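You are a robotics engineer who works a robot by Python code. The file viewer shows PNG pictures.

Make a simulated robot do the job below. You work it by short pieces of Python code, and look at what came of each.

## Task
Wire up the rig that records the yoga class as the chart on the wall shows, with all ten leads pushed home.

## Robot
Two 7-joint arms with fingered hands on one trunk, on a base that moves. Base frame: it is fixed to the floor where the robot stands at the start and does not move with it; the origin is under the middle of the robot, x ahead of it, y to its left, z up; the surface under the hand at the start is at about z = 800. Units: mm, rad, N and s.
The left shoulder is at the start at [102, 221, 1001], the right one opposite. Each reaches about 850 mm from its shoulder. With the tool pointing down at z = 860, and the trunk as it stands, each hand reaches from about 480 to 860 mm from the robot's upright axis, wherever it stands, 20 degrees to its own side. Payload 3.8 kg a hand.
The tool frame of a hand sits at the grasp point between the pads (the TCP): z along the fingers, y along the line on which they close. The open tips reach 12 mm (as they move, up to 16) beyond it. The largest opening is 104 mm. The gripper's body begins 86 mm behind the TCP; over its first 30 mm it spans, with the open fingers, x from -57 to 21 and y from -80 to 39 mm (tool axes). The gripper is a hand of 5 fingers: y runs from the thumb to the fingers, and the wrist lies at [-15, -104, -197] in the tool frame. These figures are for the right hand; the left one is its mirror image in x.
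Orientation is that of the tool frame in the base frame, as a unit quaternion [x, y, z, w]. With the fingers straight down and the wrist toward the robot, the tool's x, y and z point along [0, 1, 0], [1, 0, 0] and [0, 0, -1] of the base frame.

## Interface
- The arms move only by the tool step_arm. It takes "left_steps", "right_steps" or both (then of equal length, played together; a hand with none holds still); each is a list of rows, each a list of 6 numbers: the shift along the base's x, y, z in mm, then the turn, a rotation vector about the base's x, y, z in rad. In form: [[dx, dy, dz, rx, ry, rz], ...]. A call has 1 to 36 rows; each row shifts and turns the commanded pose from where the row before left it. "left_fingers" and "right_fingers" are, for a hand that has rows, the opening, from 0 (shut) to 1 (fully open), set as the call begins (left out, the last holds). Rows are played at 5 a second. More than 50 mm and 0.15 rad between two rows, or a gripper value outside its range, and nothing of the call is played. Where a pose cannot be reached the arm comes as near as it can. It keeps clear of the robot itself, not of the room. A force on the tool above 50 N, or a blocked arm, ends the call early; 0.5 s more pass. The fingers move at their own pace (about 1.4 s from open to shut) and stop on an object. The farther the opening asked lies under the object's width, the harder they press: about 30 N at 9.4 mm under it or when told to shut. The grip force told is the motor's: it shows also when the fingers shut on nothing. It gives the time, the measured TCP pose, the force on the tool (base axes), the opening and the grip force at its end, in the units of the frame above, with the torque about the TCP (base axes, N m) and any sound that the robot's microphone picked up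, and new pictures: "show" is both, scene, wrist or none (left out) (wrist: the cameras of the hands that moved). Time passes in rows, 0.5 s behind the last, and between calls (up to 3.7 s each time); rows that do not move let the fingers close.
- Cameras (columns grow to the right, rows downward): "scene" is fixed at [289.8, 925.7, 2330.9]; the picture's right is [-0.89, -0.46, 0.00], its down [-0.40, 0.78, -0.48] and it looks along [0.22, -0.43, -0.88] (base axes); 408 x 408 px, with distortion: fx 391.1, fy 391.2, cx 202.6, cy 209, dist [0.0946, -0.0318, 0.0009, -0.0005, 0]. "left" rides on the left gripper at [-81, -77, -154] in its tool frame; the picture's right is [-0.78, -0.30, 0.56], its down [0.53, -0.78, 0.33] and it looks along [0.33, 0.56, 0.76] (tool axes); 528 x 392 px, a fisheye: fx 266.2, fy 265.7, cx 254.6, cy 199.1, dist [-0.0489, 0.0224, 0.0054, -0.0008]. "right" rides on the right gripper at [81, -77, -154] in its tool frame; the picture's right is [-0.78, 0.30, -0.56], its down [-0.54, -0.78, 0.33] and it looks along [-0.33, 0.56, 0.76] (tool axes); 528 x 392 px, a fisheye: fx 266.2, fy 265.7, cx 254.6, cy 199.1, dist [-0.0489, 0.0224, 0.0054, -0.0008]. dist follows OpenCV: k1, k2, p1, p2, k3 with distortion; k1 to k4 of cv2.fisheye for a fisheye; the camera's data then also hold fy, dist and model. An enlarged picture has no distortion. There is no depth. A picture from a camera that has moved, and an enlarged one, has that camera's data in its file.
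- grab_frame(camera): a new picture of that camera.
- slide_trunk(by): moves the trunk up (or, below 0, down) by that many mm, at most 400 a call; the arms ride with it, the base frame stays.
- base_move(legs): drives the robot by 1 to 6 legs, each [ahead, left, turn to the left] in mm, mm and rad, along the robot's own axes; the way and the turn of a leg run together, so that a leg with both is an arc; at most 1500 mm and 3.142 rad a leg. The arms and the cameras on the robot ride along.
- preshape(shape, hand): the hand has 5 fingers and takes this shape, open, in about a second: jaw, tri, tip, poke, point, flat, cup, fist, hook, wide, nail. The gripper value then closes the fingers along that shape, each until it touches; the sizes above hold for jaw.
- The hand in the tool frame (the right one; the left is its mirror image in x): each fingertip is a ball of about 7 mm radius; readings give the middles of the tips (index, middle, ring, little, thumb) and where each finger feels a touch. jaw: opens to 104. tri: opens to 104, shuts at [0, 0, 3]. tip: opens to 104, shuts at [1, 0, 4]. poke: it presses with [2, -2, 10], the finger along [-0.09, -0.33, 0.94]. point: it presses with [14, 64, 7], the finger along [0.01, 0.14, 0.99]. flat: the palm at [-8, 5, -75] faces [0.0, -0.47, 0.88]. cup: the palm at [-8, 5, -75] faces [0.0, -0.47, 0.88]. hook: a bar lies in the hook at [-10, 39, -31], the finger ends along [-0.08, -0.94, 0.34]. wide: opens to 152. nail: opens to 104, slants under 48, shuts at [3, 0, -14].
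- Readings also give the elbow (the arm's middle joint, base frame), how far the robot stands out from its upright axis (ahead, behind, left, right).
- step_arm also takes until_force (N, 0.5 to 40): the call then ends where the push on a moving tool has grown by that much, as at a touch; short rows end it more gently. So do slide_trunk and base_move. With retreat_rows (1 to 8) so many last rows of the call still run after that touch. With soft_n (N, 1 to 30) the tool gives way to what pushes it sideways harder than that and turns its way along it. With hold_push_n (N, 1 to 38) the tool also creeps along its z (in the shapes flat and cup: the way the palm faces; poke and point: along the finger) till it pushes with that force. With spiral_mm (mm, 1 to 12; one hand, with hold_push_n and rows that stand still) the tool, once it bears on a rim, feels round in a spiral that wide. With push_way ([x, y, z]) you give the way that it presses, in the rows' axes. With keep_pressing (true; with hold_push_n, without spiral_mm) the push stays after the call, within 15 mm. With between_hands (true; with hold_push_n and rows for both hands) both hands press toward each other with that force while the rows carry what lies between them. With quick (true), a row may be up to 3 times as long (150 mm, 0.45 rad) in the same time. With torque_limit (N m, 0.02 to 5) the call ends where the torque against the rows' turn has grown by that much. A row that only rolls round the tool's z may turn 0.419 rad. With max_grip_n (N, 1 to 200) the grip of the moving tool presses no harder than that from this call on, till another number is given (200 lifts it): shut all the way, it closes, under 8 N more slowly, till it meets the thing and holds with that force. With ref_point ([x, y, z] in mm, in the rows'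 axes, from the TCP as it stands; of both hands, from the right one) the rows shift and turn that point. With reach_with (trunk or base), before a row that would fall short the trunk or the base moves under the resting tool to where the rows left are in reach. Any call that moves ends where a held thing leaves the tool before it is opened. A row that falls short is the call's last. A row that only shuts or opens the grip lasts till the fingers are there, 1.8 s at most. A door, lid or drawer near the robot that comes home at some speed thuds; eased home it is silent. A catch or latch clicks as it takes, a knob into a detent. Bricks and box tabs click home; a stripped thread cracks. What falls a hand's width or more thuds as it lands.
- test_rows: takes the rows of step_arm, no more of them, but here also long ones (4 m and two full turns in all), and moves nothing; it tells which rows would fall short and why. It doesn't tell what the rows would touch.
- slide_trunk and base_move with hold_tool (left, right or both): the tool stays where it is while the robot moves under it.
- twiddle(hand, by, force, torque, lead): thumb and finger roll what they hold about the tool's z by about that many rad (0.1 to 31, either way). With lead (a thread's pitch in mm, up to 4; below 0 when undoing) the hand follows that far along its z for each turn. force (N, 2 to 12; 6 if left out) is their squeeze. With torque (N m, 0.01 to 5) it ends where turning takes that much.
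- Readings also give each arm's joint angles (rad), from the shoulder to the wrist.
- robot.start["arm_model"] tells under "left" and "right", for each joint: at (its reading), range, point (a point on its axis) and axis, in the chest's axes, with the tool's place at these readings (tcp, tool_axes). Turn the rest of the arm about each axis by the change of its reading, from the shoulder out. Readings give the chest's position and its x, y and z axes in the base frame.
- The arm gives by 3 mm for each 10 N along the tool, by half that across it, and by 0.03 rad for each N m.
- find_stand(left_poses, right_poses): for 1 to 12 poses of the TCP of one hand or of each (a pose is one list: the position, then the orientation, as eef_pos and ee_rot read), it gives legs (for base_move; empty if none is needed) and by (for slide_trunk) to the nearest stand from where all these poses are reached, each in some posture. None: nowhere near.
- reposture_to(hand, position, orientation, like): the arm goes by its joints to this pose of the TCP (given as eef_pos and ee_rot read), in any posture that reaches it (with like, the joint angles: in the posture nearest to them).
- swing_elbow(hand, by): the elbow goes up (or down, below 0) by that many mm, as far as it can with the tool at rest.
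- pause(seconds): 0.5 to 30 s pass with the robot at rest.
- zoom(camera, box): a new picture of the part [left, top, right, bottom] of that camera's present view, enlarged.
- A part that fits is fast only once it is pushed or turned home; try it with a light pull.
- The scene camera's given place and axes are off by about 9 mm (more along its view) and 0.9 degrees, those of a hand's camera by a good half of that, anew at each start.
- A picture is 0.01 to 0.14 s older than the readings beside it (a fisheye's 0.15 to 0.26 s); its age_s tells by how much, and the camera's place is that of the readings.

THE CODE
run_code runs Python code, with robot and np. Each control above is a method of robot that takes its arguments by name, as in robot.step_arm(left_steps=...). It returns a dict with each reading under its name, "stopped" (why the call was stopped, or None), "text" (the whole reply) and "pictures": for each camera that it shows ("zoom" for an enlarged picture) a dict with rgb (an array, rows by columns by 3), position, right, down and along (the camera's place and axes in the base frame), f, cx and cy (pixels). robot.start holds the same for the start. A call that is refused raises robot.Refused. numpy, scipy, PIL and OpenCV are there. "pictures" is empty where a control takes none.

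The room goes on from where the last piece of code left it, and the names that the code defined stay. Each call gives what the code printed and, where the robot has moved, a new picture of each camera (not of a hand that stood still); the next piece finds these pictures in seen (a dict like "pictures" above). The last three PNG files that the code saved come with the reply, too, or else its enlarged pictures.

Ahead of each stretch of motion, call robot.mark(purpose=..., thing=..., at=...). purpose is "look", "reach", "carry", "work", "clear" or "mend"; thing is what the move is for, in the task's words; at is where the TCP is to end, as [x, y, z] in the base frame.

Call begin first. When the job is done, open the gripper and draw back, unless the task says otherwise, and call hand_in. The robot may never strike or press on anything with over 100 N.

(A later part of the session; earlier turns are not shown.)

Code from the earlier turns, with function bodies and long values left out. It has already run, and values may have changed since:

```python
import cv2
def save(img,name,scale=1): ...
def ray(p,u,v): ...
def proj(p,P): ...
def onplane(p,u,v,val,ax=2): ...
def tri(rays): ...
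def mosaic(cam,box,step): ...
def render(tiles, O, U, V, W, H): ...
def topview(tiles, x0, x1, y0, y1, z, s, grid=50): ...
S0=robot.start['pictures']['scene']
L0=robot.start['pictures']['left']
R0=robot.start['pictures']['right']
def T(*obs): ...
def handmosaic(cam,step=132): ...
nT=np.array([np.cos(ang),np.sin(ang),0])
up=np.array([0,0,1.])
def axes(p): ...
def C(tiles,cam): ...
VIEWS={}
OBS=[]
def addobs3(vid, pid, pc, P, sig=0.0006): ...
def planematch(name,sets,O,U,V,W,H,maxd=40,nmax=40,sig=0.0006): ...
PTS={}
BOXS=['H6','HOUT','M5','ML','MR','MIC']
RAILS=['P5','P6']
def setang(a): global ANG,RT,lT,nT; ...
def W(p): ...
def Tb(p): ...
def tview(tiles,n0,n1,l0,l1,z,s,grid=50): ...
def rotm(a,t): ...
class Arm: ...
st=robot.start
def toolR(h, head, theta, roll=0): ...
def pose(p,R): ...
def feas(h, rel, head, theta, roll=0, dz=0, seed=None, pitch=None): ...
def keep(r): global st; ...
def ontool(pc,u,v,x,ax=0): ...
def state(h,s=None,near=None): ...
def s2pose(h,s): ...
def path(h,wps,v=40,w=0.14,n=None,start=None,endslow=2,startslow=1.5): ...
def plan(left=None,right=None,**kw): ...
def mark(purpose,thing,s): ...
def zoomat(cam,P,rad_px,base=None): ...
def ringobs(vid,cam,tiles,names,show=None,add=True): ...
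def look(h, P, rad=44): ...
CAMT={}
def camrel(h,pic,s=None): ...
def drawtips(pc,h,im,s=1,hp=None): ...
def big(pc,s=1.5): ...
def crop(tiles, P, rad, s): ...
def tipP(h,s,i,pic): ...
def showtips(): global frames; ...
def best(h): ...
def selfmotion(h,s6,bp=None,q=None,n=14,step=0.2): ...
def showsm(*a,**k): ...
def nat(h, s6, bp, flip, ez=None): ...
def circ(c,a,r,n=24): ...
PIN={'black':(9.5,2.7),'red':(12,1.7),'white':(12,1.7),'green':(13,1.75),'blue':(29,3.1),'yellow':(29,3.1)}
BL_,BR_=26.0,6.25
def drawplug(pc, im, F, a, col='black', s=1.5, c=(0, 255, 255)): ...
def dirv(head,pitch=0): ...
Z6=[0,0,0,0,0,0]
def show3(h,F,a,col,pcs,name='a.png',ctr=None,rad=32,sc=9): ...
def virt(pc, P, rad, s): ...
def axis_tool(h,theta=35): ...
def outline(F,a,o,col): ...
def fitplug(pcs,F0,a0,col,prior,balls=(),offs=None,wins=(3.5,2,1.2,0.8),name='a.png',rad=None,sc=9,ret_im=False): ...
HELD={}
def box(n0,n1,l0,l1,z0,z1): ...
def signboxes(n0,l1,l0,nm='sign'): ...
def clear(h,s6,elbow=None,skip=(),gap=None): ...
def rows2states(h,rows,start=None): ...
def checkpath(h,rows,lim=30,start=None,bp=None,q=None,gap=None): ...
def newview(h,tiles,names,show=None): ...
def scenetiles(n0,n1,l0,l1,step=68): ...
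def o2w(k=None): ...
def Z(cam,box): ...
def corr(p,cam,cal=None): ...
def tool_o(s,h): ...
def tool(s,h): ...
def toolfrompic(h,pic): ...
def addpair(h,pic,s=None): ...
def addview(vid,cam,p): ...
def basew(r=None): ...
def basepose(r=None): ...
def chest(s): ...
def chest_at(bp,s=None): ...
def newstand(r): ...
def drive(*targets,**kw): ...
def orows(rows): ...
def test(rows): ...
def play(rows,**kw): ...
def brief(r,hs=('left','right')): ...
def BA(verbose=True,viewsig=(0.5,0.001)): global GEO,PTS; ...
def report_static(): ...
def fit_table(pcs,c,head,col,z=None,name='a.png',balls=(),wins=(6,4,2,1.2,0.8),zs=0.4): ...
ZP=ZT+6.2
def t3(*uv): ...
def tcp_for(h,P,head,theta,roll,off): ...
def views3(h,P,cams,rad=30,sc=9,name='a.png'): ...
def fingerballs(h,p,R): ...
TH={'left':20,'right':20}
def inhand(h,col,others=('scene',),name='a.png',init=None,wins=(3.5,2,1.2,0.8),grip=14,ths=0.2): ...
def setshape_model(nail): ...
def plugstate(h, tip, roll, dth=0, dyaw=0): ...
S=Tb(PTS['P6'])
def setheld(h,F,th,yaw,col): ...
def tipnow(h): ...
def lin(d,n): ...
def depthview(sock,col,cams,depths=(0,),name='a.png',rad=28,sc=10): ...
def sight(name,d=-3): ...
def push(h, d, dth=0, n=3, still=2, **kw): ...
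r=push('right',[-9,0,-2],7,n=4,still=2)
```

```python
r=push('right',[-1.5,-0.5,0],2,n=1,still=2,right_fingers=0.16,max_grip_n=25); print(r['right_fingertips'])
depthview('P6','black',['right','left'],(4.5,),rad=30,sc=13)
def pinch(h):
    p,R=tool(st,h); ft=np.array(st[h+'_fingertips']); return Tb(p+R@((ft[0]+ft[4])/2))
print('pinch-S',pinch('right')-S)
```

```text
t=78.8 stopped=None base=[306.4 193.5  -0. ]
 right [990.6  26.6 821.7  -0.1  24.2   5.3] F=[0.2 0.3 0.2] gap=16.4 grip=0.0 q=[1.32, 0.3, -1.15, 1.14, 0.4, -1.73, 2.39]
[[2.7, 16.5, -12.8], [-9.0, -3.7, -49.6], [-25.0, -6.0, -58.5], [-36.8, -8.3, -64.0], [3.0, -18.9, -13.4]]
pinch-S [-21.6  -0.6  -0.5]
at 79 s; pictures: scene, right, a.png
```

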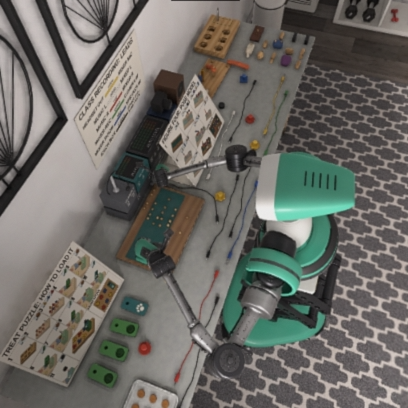

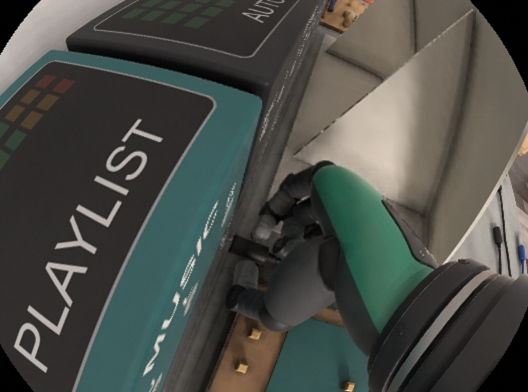

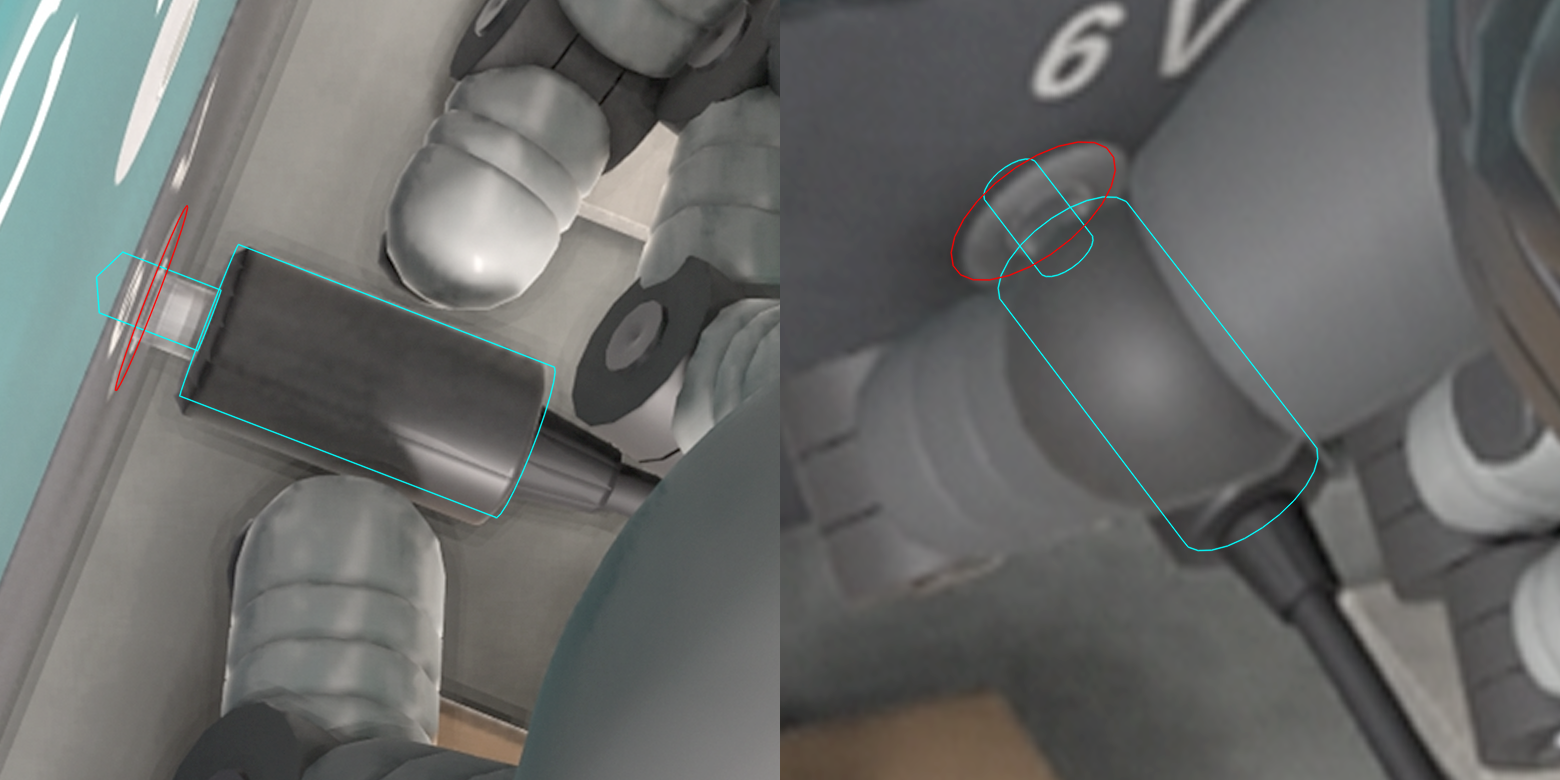

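```python
r=play({'right_steps':[Z6]*2+lin([11,0.3,0.3],6)+[Z6]*2},right_fingers=0.0,max_grip_n=25); print(r['right_fingertips'],'pinch-S',pinch('right')-S)
depthview('P6','black',['right','left'],(9.2,),rad=30,sc=13)
```

```text
t=81.6 stopped=None base=[306.4 193.5  -0. ]
 right [998.   27.2 823.2  -0.1  24.2   5.2] F=[-11.2   0.4   0.2] gap=6.2 grip=24.8 q=[1.33, 0.27, -1.15, 1.08, 0.4, -1.7, 2.37]
 right_touch: [[2.3, 5.5, -12.2], None, None, None, [1.6, -6.2, -12.8]]
[[3.8, 8.8, -13.1], [-8.8, -2.0, -59.5], [-24.7, -5.1, -65.4], [-37.1, -5.3, -70.2], [1.1, -12.9, -16.6]] pinch-S [-15.3   0.8   2.5]
at 82 s; pictures: scene, right, a.png
```

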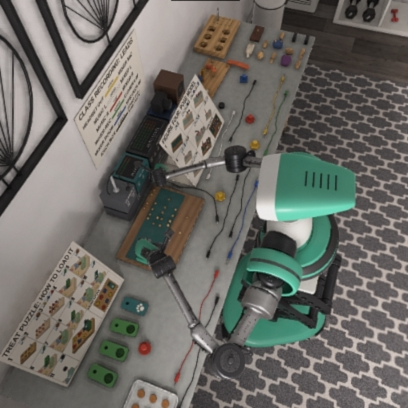

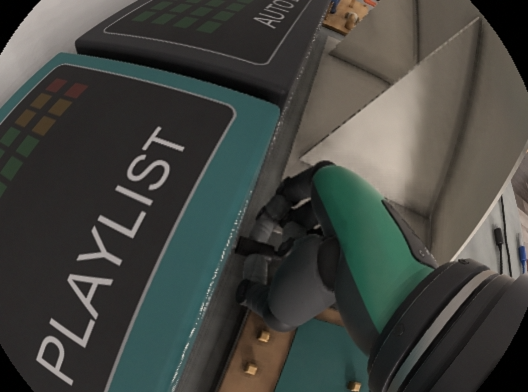

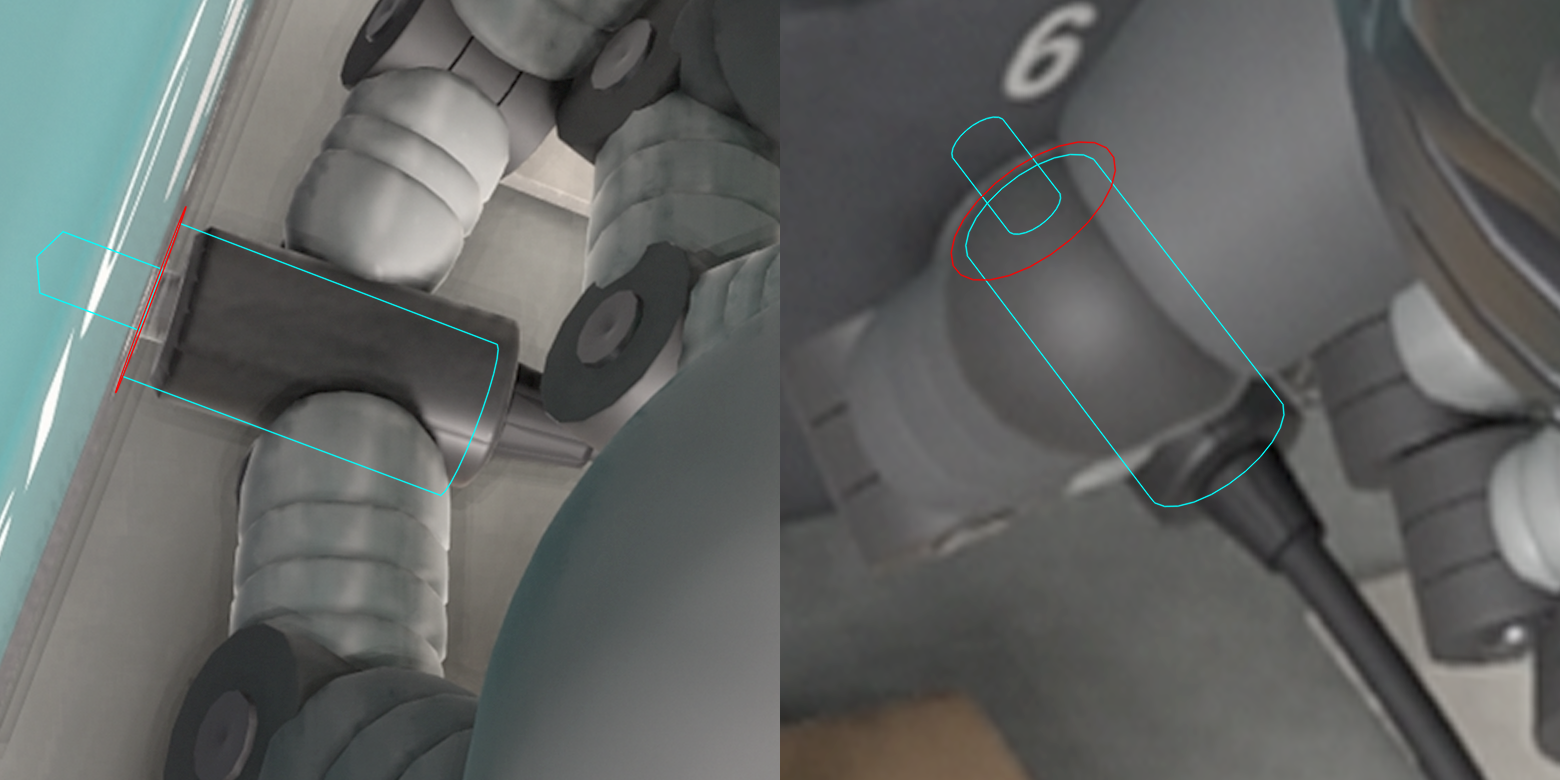

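```python
r=play({'right_steps':lin([6,0,0],4)+[Z6]*2}); print(r['right_fingertips'],'pinch-S',pinch('right')-S)
depthview('P6','black',['right','left'],(9.2,),rad=30,sc=13)
```

```text
t=82.9 stopped=None base=[306.2 193.5  -0. ]
 right [1000.9   29.2  824.2   -0.3   24.2    5.1] F=[-20.1   1.    0.8] gap=6.8 grip=25.0 q=[1.34, 0.26, -1.15, 1.04, 0.39, -1.69, 2.37]
 right_touch: [[2.7, 5.2, -11.6], None, None, None, [1.3, -7.2, -14.0]]
 heard: snap
[[2.2, 9.4, -14.3], [-8.8, -2.0, -59.5], [-24.7, -5.1, -65.4], [-37.1, -5.3, -70.2], [-1.3, -12.0, -16.2]] pinch-S [-14.4   2.1   3. ]
at 83 s; pictures: scene, right, a.png
```

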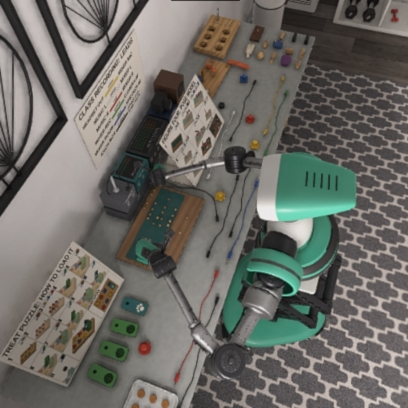

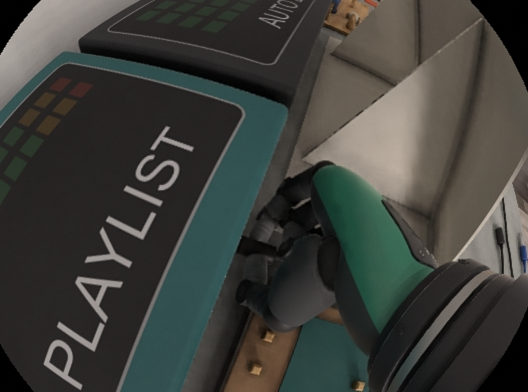

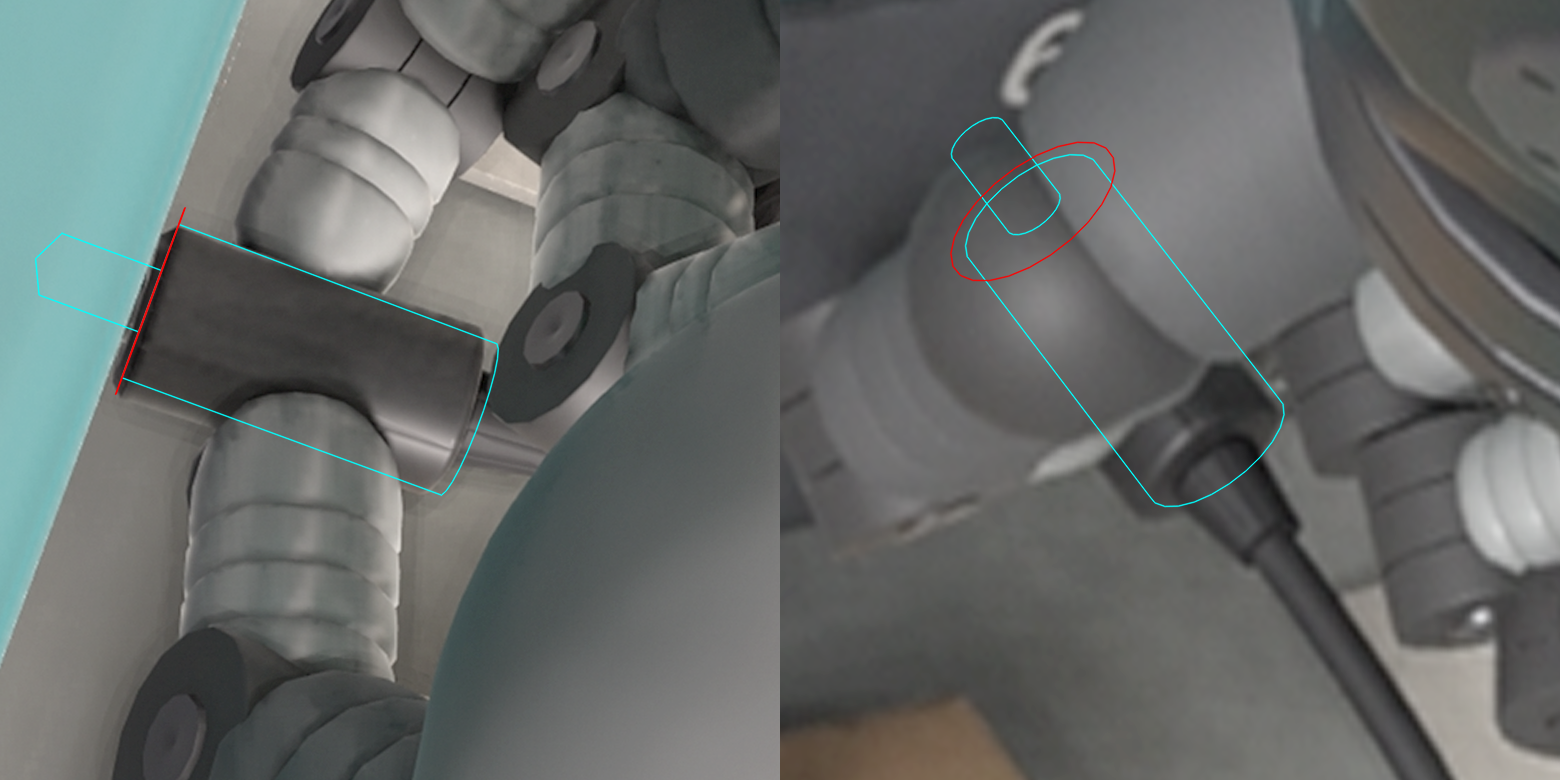

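```python
mark('clear','black lead',[900,60,900])
r=play({'right_steps':lin([-11,-0.5,0],2)})
s=state('right')
rows=plan(right=[s+[-6,3,22,0,0,0],[930,55,900,5,22,0],[800,110,940,45,22,0],[710,120,900,80,22,0]],v=35); checkpath('right',rows['right_steps'],gap=22)
if test(rows):
    r=play({'right_steps':[Z6]+orows(rows)['right_steps']} if False else {'right_steps':[Z6]+rows['right_steps']},right_fingers=0.2)
    save(tview([corr(look('left',W([760,80,806]),100),'left')],600,1010,-80,330,ZP,2),'b.png')
```

```text
t=83.8 stopped=None base=[306.8 193.6  -0. ]
 right [999.1  27.5 822.6   0.   24.3   5.3] F=[2.6 1.1 0.9] gap=6.1 grip=25.1 q=[1.35, 0.29, -1.18, 1.09, 0.43, -1.7, 2.39]
 right_touch: [[2.7, 5.0, -12.5], None, None, None, [2.2, -8.8, -14.0]]
right rows 15 joint margin -1.00 {'rig': (6.9, 'iDIP', 1), 'headset': (29.5, 'cam', 2), 'board': (26.7, 'ttip', 1), 'pegsR': (22.2, 'tIP', 1), 'sign': (13.6, 'palm', 3)}
test [15] ['right hand would fall short: row 14, 15 (row 14: joint 4 at its end (1 is at the shoulder); short by 18.0 mm and 0.105 rad; the last pose is in reach with the trunk moved by 50.0 mm; with reach_with the robot looks for a place from which the rows are in reach)']
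at 84 s; pictures: scene, left
```

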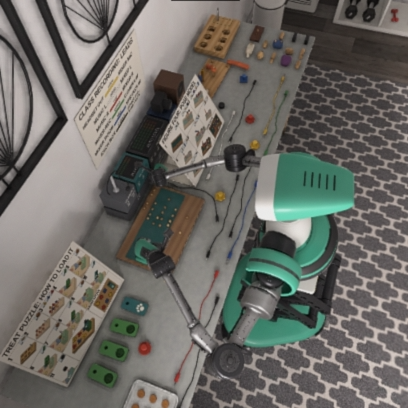

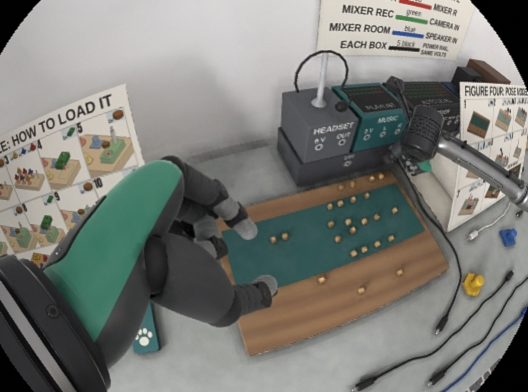

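```python
zB=corr(look('left',W([740,90,806]),100),'left'); save(tview([zB],580,1010,-80,330,ZP,2),'b.png')
```

```text
at 84 s; pictures: b.png
```

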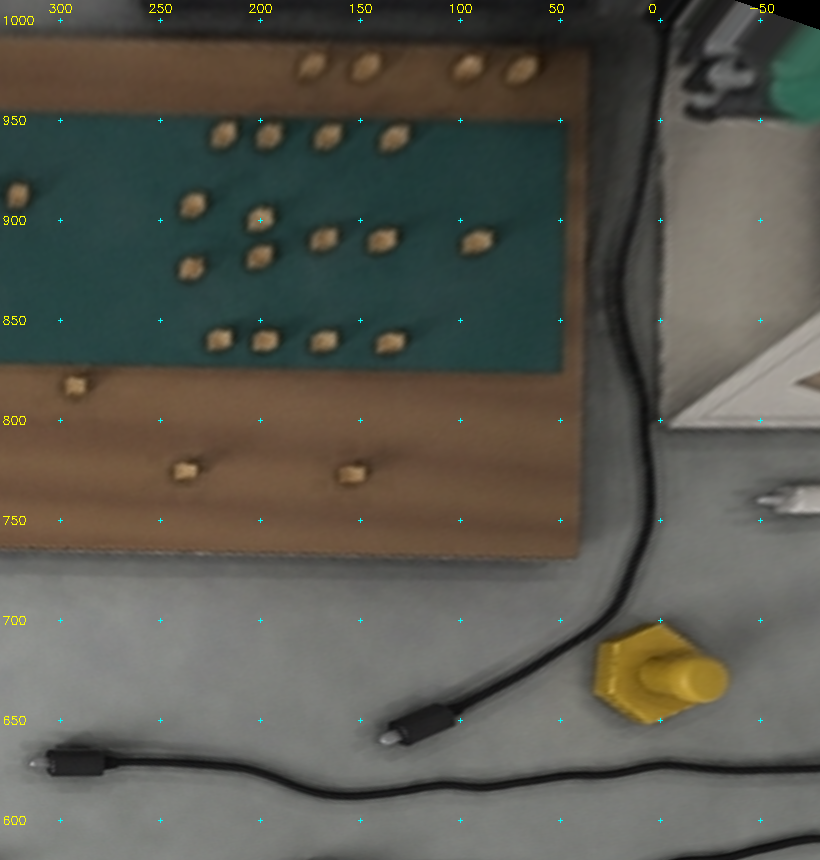

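```python
m,hd=fit_table([corr(look('left',W([647,120,ZP]),44),'left')],(647,120),112,'black',name='a.png')
def margin_at(h,s6,bp,q=None):
    sm=selfmotion(h,s6,bp,q=q if q is not None else [1.1,.6,-1.2,1.6,0.6,-1.2,1.8],n=7,step=0.25)
    if not sm: return None
    e,q,m=max(sm,key=lambda o:o[2]); return round(m,2),np.round(q,2).tolist(),e.round().tolist()
for bp in((280,380),(260,380),(250,350)):
    print(bp,margin_at('right',[m[0],m[1],793,hd,22,0],bp),margin_at('right',[m[0],m[1],880,hd,22,0],bp),margin_at('right',[1003,225,890,0,22,15],bp))
s=state('right')
rows=plan(right=[s+[-6,3,22,0,0,0],[930,55,905,5,22,0],[830,70,950,45,22,0]],v=35); rows['right_steps']=[Z6]+rows['right_steps']
if test(rows):
    r=play(rows,right_fingers=0.2)
```

```text
fit sd [0.14, 0.34, 0.45] ang sd deg [0.6, 0.8] view offs [0. 0.]
plug centre [647.7 119.3 806.3] heading 112.4 pitch 0.7
(280, 380) (0.26, [1.97, 1.83, -2.22, 2.26, 1.66, -0.61, -0.03], [299.0, -126.0, 1077.0]) (0.16, [2.16, 1.93, -2.08, 2.35, 1.72, -0.91, 0.08], [277.0, -119.0, 1061.0]) (0.56, [1.87, 0.26, -1.87, 0.92, 1.3, -1.43, 2.44], [633.0, 114.0, 1129.0])
(260, 380) (0.31, [1.84, 1.73, -2.09, 2.2, 1.72, -0.56, -0.03], [305.0, -130.0, 1089.0]) (0.22, [2.17, 1.85, -2.1, 2.29, 1.74, -0.88, 0.09], [280.0, -125.0, 1069.0]) (0.56, [1.79, 0.17, -1.72, 0.71, 1.19, -1.44, 2.32], [618.0, 141.0, 1109.0])
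(250, 350) (0.29, [1.87, 1.64, -2.13, 2.22, 1.58, -0.52, 0.17], [322.0, -160.0, 1090.0]) (0.2, [2.17, 1.75, -2.12, 2.31, 1.67, -0.81, 0.22], [296.0, -159.0, 1080.0]) (0.39, [1.73, -0.01, -1.56, 0.43, 1.05, -1.45, 2.23], [606.0, 166.0, 1097.0])
test [12] ['every row is in reach']
t=87.3 stopped=None base=[306.4 193.5  -0. ]
 right [828.   70.9 948.7  44.8  21.8  -0.1] F=[0.5 0.7 0.2] gap=20.5 grip=0.1 q=[1.61, 0.85, -1.36, 2.19, 0.8, -1.73, 2.13]
at 87 s; pictures: scene, right, a.png
```

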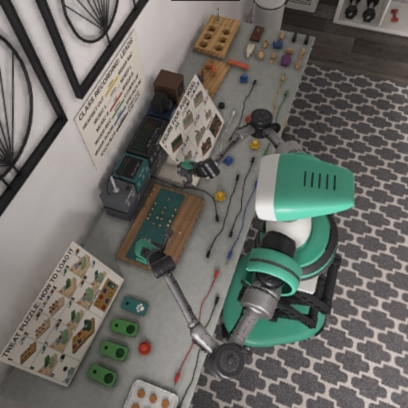

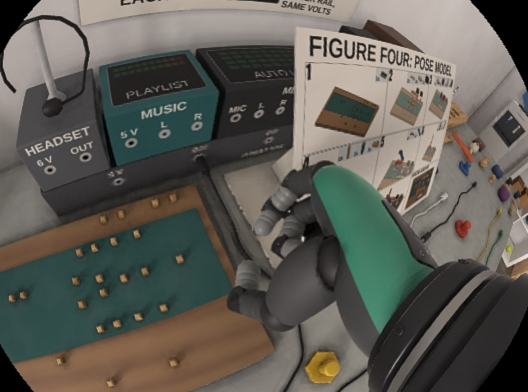

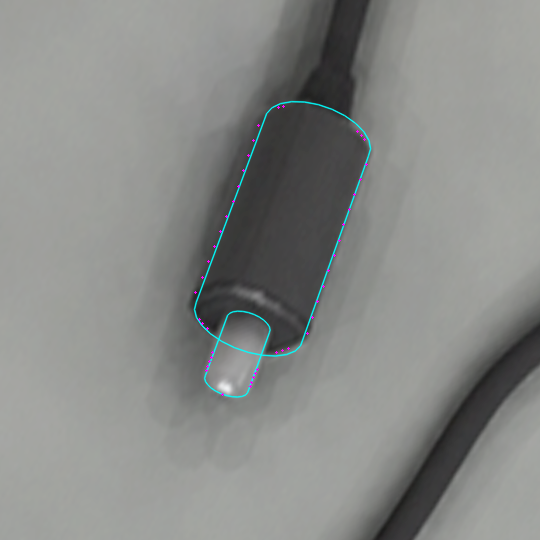

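```python
SIDE=[None]
def supp(d,a):
    if SIDE[0] is None: s=np.cross(up,a)
    else: s=SIDE[0]-(SIDE[0]@a)*a
    s=s/np.linalg.norm(s); return 1.7*(abs(d@s)+abs(d@np.cross(a,s)))+4.5
def outline(F,a,o,col):
    L,r=PIN[col]; v=F-o; v/=np.linalg.norm(v); n=np.cross(a,v); n/=np.linalg.norm(n); m=np.cross(n,a); m*=np.sign(m@v); ca=a@v; P=[];N=[];Wt=[]; B=supp(n,a)
    ia=a-ca*v; ia/=np.linalg.norm(ia)
    for sg in(1,-1):
        for s in np.linspace(-BL_+1.5,-1.5,12): P.append(F+s*a+sg*B*n);N.append(sg*n);Wt.append(1)
        for s in np.linspace(2.5+abs(ca)*5,L-2,5 if L<20 else 12): P.append(F+s*a+sg*r*n);N.append(sg*n);Wt.append(.8)
    for end,dr in((0,1),(-BL_,-1)):
        k=np.sign((m@ia)*dr) or 1
        for t in (-1.0,-.88,-.75,.75,.88,1.0):
            d=np.sin(t)*n+k*np.cos(t)*m; P.append(F+(end-0.2*dr)*a+(supp(d,a)-.5)*d); nn=dr*ia*np.cos(t)+abs(ca)*np.sin(t)*n; N.append(nn/np.linalg.norm(nn)); Wt.append(1)
    rt=min(r,2.5)*0.8
    for j in range(3): P.append(F+(L-rt)*a+rt*ia);N.append(ia);Wt.append(.7)
    return np.array(P),np.array(N),np.array(Wt)
def drawplug(pc,im,F,a,col='black',s=1.5,c=(0,255,255)):
    L,r=PIN[col]; sd=np.cross(up,a) if SIDE[0] is None else SIDE[0]-(SIDE[0]@a)*a; sd/=np.linalg.norm(sd); e2=np.cross(a,sd); t=np.linspace(0,2*np.pi,32,endpoint=False)+0.05
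    ring=np.outer(4.5*np.cos(t)+1.7*np.sign(np.cos(t)),sd)+np.outer(4.5*np.sin(t)+1.7*np.sign(np.sin(t)),e2)
    for X in(np.vstack([F-BL_*a+ring,F+ring]),np.vstack([circ(F,a,r),circ(F+(L-1.2)*a,a,r),circ(F+L*a,a,r*0.45)])):
        hull=cv2.convexHull(((proj(pc,X)+.5)*s*16-8).astype(np.int32)); cv2.polylines(im,[hull],True,c,1,cv2.LINE_AA,4)
PIN['black']=(9.5,2.6); BL_=25.8
_ih=inhand
def inhand(h,*a,**k):
    SIDE[0]=tool(st,h)[1][:,1]
    try: return _ih(h,*a,**k)
    finally: SIDE[0]=None
NOFF={'right':np.array([2.7,-1.0,-14.5]),'left':np.array([-2.7,-1.0,-14.5])}
def gripstate(h,m,hd,theta,zball,back=2.5): 
    g=m-Tb(dirv(hd))*back; return tcp_for(h,[g[0],g[1],zball],hd,theta,0,NOFF[h])
mark('reach','black lead',gripstate('right',m,hd,24,808))
r=drive((270,375))
s=gripstate('right',m,hd,24,865); rows=plan(right=[[720,170,930,85,23,0],s]); checkpath('right',rows['right_steps'],gap=22)
if test(rows):
    r=play(rows)
    p,R=tool(st,'right'); zA=look('right',W(m),44); addpair('right',zA); m,hd=fit_table([corr(zA,'right')],m,hd,'black',balls=fingerballs('right',p,R))
```

```text
t=89.7 stopped=None base=[272.2 378.1  -0.4]
 left [ 759.6  583.2 1040.5  -90.3   33.8   -0.3] F=[-0.7  0.3  0.7] gap=32.7 grip=0.1 q=[1.82, 1.49, -1.36, 2.15, 1.68, -0.94, 0.89]
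 right [792.3 247.8 950.5  44.5  21.9  -0.1] F=[0.  0.  1.1] gap=20.5 grip=0.1 q=[1.61, 0.85, -1.36, 2.18, 0.8, -1.73, 2.13]
right rows 11 joint margin 0.11 {}
test [11] ['every row is in reach']
t=92.2 stopped=None base=[272.2 378.   -0.4]
 right [649.8 120.6 854.3 112.3  23.9  -0. ] F=[-0.1 -0.8  0.2] gap=20.5 grip=0.1 q=[1.43, 1.79, -1.56, 2.29, 1.85, -0.62, 0.0]
fit sd [0.14, 0.16, 0.47] ang sd deg [0.8, 1.1] view offs [-0.  0.]
plug centre [644.7 115.6 806.3] heading 114.2 pitch 0.1
at 92 s; pictures: scene, right, left, a.png
```

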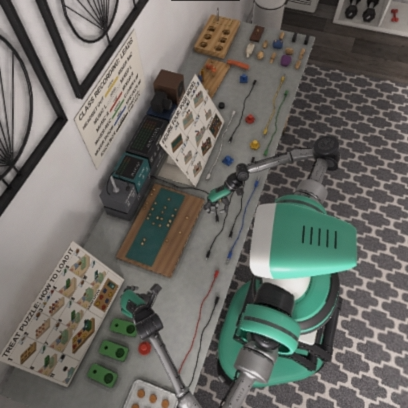

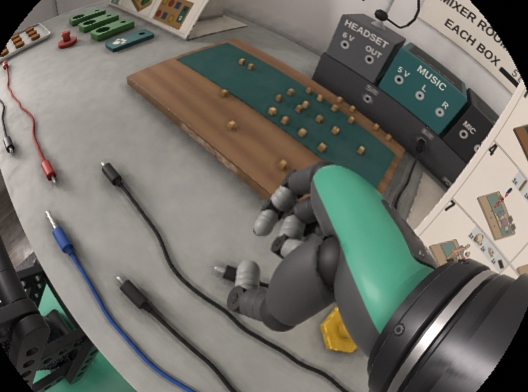

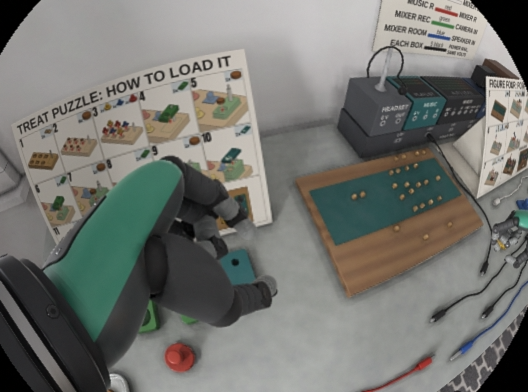

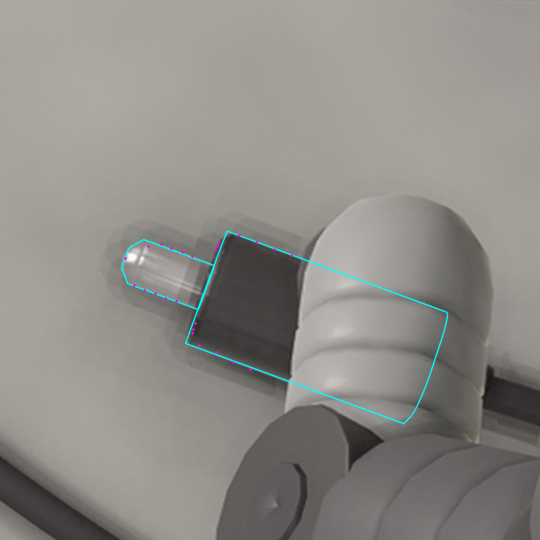

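```python
def visible_socks(h,names):
    p,R=tool(st,h); base=dict(L0 if h=='left' else R0); base.pop('stand',None); Mc=CAMT[h]; base['position']=p+R@Mc[0]; base['right'],base['down'],base['along']=(R@Mc[1]).T; pc=corr(base,h)
    out=[]
    for k in names:
        u,v=proj(pc,PTS[k])[0]; d=PTS[k]-pc['position']
        if 12<u<516 and 12<v<380 and np.hypot(u-254,v-199)<285 and d@nT/np.linalg.norm(d)>0.2: out.append((k,u,v))
    return out
FREE=[k for k in BOXS+RAILS if k!='P6']
def sockviews(h,names=None,half=55,show=None):
    vs=visible_socks(h,names or FREE); tiles=[]; todo=list(vs)
    while todo and len(tiles)<4:
        k,u,v=todo[0]; grp=[x for x in todo if abs(x[1]-u)<2*half-30 and abs(x[2]-v)<2*half-30]
        while True:
            us=[x[1] for x in grp]; vs_=[x[2] for x in grp]
            if max(us)-min(us)<2*half-30 and max(vs_)-min(vs_)<2*half-30: break
            grp.pop(int(np.argmax([np.hypot(x[1]-u,x[2]-v) for x in grp])))
        cu=np.clip((max(us)+min(us))/2,half,528-half); cv_=np.clip((max(vs_)+min(vs_))/2,half,392-half)
        tiles.append(Z(h,[cu-half,cv_-half,cu+half,cv_+half])); todo=[x for x in todo if x not in grp]
    if not tiles: print(h,'sees no socket'); return
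    names=[x[0] for x in vs if x not in todo]
    vid=h[0].upper()+str(len(VIEWS)); addview(vid,h,tiles[0]); o=ringobs(vid,h,tiles,names,show)
    good={k:Tb(P-PTS[k])[1:] for k,(P,m) in o.items() if m>0.78}
    if len(good)>=3:
        med=np.median(list(good.values()),0); bad=[k for k,d in good.items() if np.linalg.norm(d-med)>3.5]; OBS[:]=[x for x in OBS if not(x[0]==vid and x[1] in bad)]
    print(vid,{k:d.round(1).tolist() for k,d in good.items()}); return tiles
VIS0=['H6','HOUT','M5','ML','MR','MIC','P5']
sockviews('right',VIS0); sockviews('left',VIS0); BA(False)
p,R=tool(st,'right'); m,hd=fit_table([corr(zA,'right')],m,113,'black',balls=fingerballs('right',p,R),name=None); hd=113.2
def descend(h,m,hd,theta,zball=807.6,back=2.5):
    s=gripstate(h,m,hd,theta,zball,back); rows=path(h,[s+[0,0,22,0,0,0],s+[0,0,4,0,0,0]],v=18,startslow=1,endslow=1)+lin([0,0,-4],2)+[Z6]*2
    r=play({h+'_steps':rows}); print('pinch',pinch(h),'want',m); return r
r=descend('right',m,hd,24)
views3('right',W(m),('right','left'))
```

```text
R13 {'M5': [3.6, -6.1], 'ML': [3.4, -5.8], 'MR': [3.5, -5.5], 'MIC': [3.6, -5.2], 'P5': [3.4, -6.8]}
L14 {'H6': [2.3, 0.4], 'M5': [3.1, 0.5], 'ML': [3.5, 0.6], 'MR': [3.9, 0.6], 'MIC': [4.4, 0.6], 'P5': [3.2, 1.1]}
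GEO [ 134.7 1166.5 1010.4  901.2  835.1] cost 220.5 stands [[3.0, 1.5, 1.0], [4.1, 1.7, -3.0]] +- [1.  1.7 2.1] last views {'R13': [0.9, -1.1, -1.6, 3.2, 2.6, 0.3], 'L14': [-0.2, 0.5, -0.1, -0.7, 0.5, -0.2]}
fit sd [0.15, 0.16, 0.47] ang sd deg [0.8, 1.1] view offs [-0.  0.]
plug centre [646.1 114.4 806.3] heading 114.0 pitch 0.0
t=94.2 stopped=None base=[274.3 378.4  -0.6]
 right [644.  116.4 793.2 113.2  23.8   0.1] F=[-0.2  0.2  2. ] gap=20.5 grip=0.0 q=[1.33, 1.72, -1.66, 2.21, 1.85, -0.47, -0.13]
 right_touch: [None, None, None, None, [-3.0, -21.3, -6.7]]
pinch [645.1 112.4 806.6] want [646.1 114.4 806.3]
at 94 s; pictures: scene, right, a.png
```

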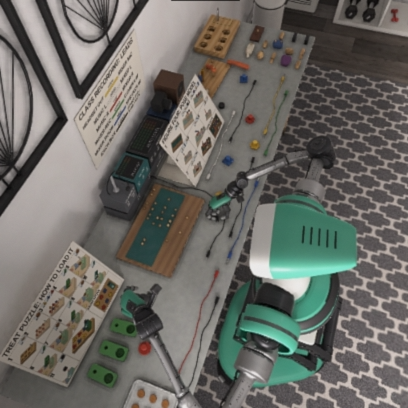

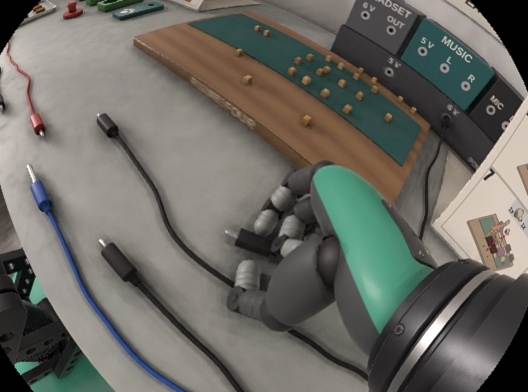

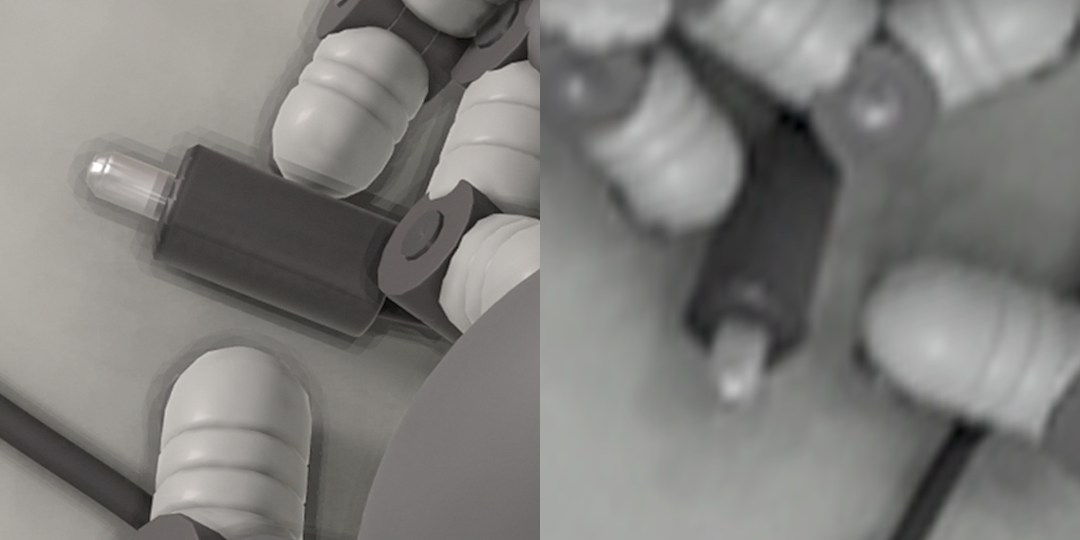

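```python
r=play({'right_steps':[Z6]*2},right_fingers=0.0,max_grip_n=6); print(r['right_fingertips'])
TH['right']=24; s=state('right')
rows=plan(right=[s+[2,0,25,0,0,0],[720,150,905,85,24,0],[850,205,925,25,24,8],[935,225,900,0,24,15]],v=35); checkpath('right',rows['right_steps'])
if r['right_finger_gap']>7 and test(rows):
    mark('carry','black lead',[935,225,900]); r=play(rows)
    p1=inhand('right','black',('left','scene'),name='a.png',wins=(5,3.5,2,1.2,0.8))
```

```text
t=95.5 stopped=None base=[274.4 378.4  -0.6]
 right [644.1 116.6 792.9 113.2  23.8   0.1] F=[-0.4 -0.   1.4] gap=8.3 grip=5.6 q=[1.33, 1.72, -1.66, 2.21, 1.85, -0.47, -0.13]
 right_touch: [[2.4, 4.7, -12.9], None, None, None, [3.3, -8.2, -13.8]]
[[3.7, 10.3, -14.2], [-7.2, -4.2, -50.3], [-25.7, -6.7, -59.4], [-35.7, -8.0, -64.2], [3.2, -14.1, -15.0]]
right rows 18 joint margin 0.13 {'table': (11.5, 'tip', 1)}
test [18] ['every row is in reach']
t=99.6 stopped=None base=[274.3 378.4  -0.6]
 right [937.2 223.6 900.3   0.2  24.3  14.9] F=[ 0.4  0.3 -0.4] gap=7.0 grip=6.1 q=[1.55, 0.45, -1.3, 1.35, 0.81, -1.76, 2.53]
 right_touch: [[2.9, 5.4, -12.8], None, None, None, [2.9, -8.3, -13.4]]
fit sd [0.1, 0.17, 0.86] ang sd deg [0.4, 1.0] view offs [ 0.  -0.  -1.1  0.2  0.2  1.5]
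t 99.6 front in tool [14.2 -2.3 -6.9] theta 27.9 yaw -4.1 grip from front 13.6 axis off pinch [-0.3  0.3  0.6] tip [956.9 225.4 913.6] axis [0.995, 0.088, -0.044]
at 100 s; pictures: scene, right, a.png
```

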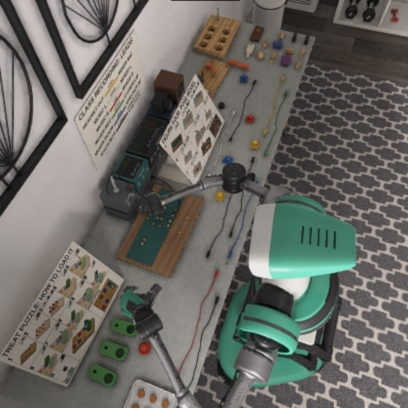

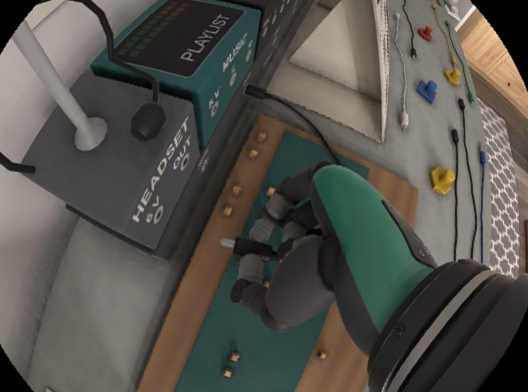

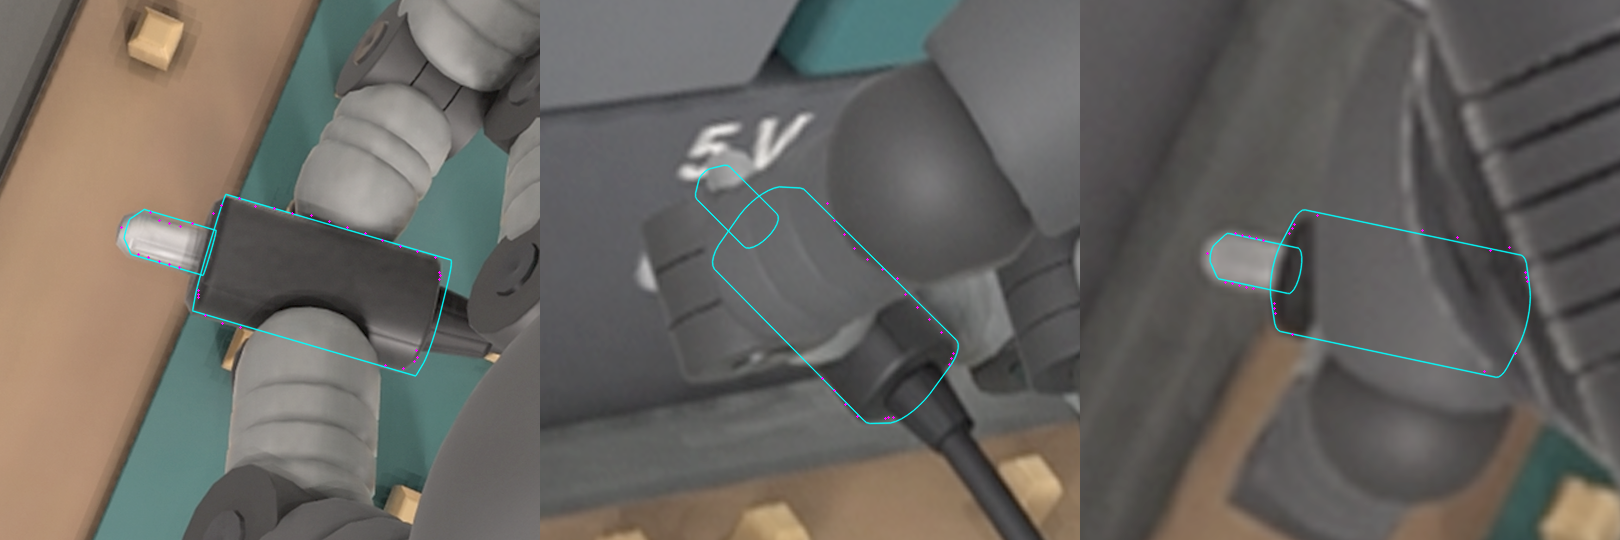

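```python
def ringfit(pc,P,name=''):
    # find the socket ring in the picture's own geometry; returns the 3D shift (across the ray) from P to the seen ring
    sc=8; vp=virt(pc,P,18,sc); g=vp['rgb'].astype(np.float32).min(2); n=g.shape[0]; ss=4
    def mask(r):
        m=np.zeros((n*ss,n*ss),np.uint8); cv2.fillPoly(m,[((proj(vp,circ(P,nT,r,48))+.5)*ss*16-8).astype(np.int32)],255,cv2.LINE_8,4); return cv2.resize(m,(n,n),interpolation=cv2.INTER_AREA).astype(np.float32)/255
    tp=mask(7.55)-mask(2.7); tp=cv2.GaussianBlur(tp,(0,0),max(0.8,0.5*vp['f']/pc['f'])); mk=(cv2.dilate(mask(7.55),np.ones((19,19)))>0.5).astype(np.float32)
    k=6*sc; res=cv2.matchTemplate(g,tp[k:-k,k:-k],cv2.TM_CCOEFF_NORMED,mask=mk[k:-k,k:-k]); res=np.nan_to_num(res,nan=0,posinf=0,neginf=0); _,mx,_,(a,b)=cv2.minMaxLoc(res)
    a=min(max(a,1),res.shape[1]-2); b=min(max(b,1),res.shape[0]-2)
    du=np.clip(0.5*(res[b,a-1]-res[b,a+1])/(res[b,a-1]-2*res[b,a]+res[b,a+1]-1e-9),-1,1); dv=np.clip(0.5*(res[b-1,a]-res[b+1,a])/(res[b-1,a]-2*res[b,a]+res[b+1,a]-1e-9),-1,1)
    return ((a+du-k)*vp['right']+(b+dv-k)*vp['down'])/sc,mx
def align(h,sock,others=('scene',),name='a.png',wins=(3.5,2,1.2,0.8),refs=None):
    H=HELD[h]; col=H['col']; L=PIN[col][0]; P=PTS[sock]; p,R=tool(st,h); c0=(p+R@(H['F']-8*H['a'])+P)/2
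    own=look(h,c0,58 if L<20 else 75); addpair(h,own); p,R=toolfrompic(h,own); pcs=[corr(own,h)]
    for c in others: pcs.append(corr(zoomat('scene',c0,34,S0) if c=='scene' else look(c,c0,44),c))
    offs=[]; info=[]
    for i,pc in enumerate(pcs):
        ref=PTS[refs[i]] if refs and refs[i] else P
        d,mx=ringfit(pc,ref); ok=mx>0.6; info.append((pc['cam'],round(mx,2),Tb(d).round(1).tolist()))
        if ok:
            pc['position']=pc['position']-d
            if i==0: p=p-d; down=d
        elif i==0: down=np.zeros(3)
        offs.append((0.1 if i==0 else 0.2) if ok else 1.5)
    ft=np.array(st[h+'_fingertips']); mid=(ft[0]+ft[4])/2; v=R.T@(c0-pcs[0]['position']); v/=np.linalg.norm(v)
    def prior(F,a):
        Ft=R.T@(F-p); at=R.T@a; c=Ft+((mid-Ft)@at)*at-mid; w=np.cross(at,[0,1,0])*(1 if h=='right' else -1); c=c-1.3*w
        u=np.cross(v,at); u/=np.linalg.norm(u); vv=np.cross(at,u)
        return np.array([(c@u)/1.5,(c@vv)/2.0,at[1]/0.1,np.linalg.norm(at-H['a'])/0.12])
    SIDE[0]=R[:,1]
    F,a,ims=fitplug(pcs,p+R@H['F'],R@H['a'],col,prior,fingerballs(h,p,R),offs=offs,name=None,wins=wins,rad=36 if L<20 else 46,sc=8,ret_im=True); SIDE[0]=None
    sc=8 if L<20 else 7; ctr=p+R@H['F']+(L-BL_)/2*(R@H['a'])
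    for im,pc in zip(ims,pcs):
        vp=virt(pc,ctr,36 if L<20 else 46,sc); cv2.polylines(im,[(proj(vp,circ(P,nT,7.6))*16).astype(np.int32)],True,(255,0,0),1,cv2.LINE_AA,4)
        q=(proj(vp,[P,P-12*nT])*16).astype(int); cv2.line(im,tuple(map(int,q[0])),tuple(map(int,q[1])),(255,255,0),1,cv2.LINE_AA,4)
    save(np.hstack(ims),name)
    e=Tb(F+L*a-P); ta=Tb(a); at=R.T@a; Ft=R.T@(F-p); HELD[h]=dict(F=Ft,a=at,col=col)
    print('rings',info); print('tip - socket',e,'yaw %.1f pitch %.1f'%(np.degrees(np.arctan2(ta[1],ta[0])),np.degrees(np.arcsin(ta[2]))),'| theta in hand %.1f'%np.degrees(np.arctan2(at[2],abs(at[0]))),'grip from front %.1f'%((Ft-mid)@at),'off pinch',Ft+((mid-Ft)@at)*at-mid,'| by readings',tipnow(h)-Tb(P))
    return e,ta
S=Tb(PTS['H6']); s=plugstate('right',S+[-11,0,0],35); print(s,{k:v for k,v in clear('right',plugstate('right',S+[12,0,0],35)).items() if v[0]<25})
rows=plan(right=[s],v=25); 
if test(plan(right=[s,plugstate('right',S+[20,0,0],35)],v=25)):
    mark('carry','black lead',s); play(rows); e,ta=align('right','H6',('scene','left'))
```

```text
[980.1 232.  889.9  -5.   25.1  35. ] {'rig': (0.4, 'tIP'), 'headset': (-17.1, 'cam')}
test [6] ['every row is in reach']
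t=101.0 stopped=None base=[274.3 378.4  -0.6]
 right [978.  232.8 890.1  -5.2  25.   35. ] F=[ 0.1 -0.3 -0.6] gap=7.0 grip=6.1 q=[1.49, 0.44, -1.16, 1.17, 0.94, -1.53, 2.55]
 right_touch: [[3.1, 4.9, -13.6], None, None, None, [3.0, -8.0, -13.6]]
fit sd [0.11, 0.11, 0.32] ang sd deg [0.3, 0.8] view offs [-0.   0.   0.2 -0.1 -0.   0. ]
rings [('right', 0.74, [1.1, -1.8, -0.2]), ('scene', 0.86, [-0.6, -0.3, -0.1]), ('left', 0.8, [0.8, -0.8, 1.8])]
tip - socket [-12.2   2.6  -0.1] yaw 2.1 pitch -4.8 | theta in hand 33.1 grip from front 14.0 off pinch [ 0.2 -0.1 -0.3] | by readings [-12.7   1.4  -0.7]
at 101 s; pictures: scene, right, a.png
```

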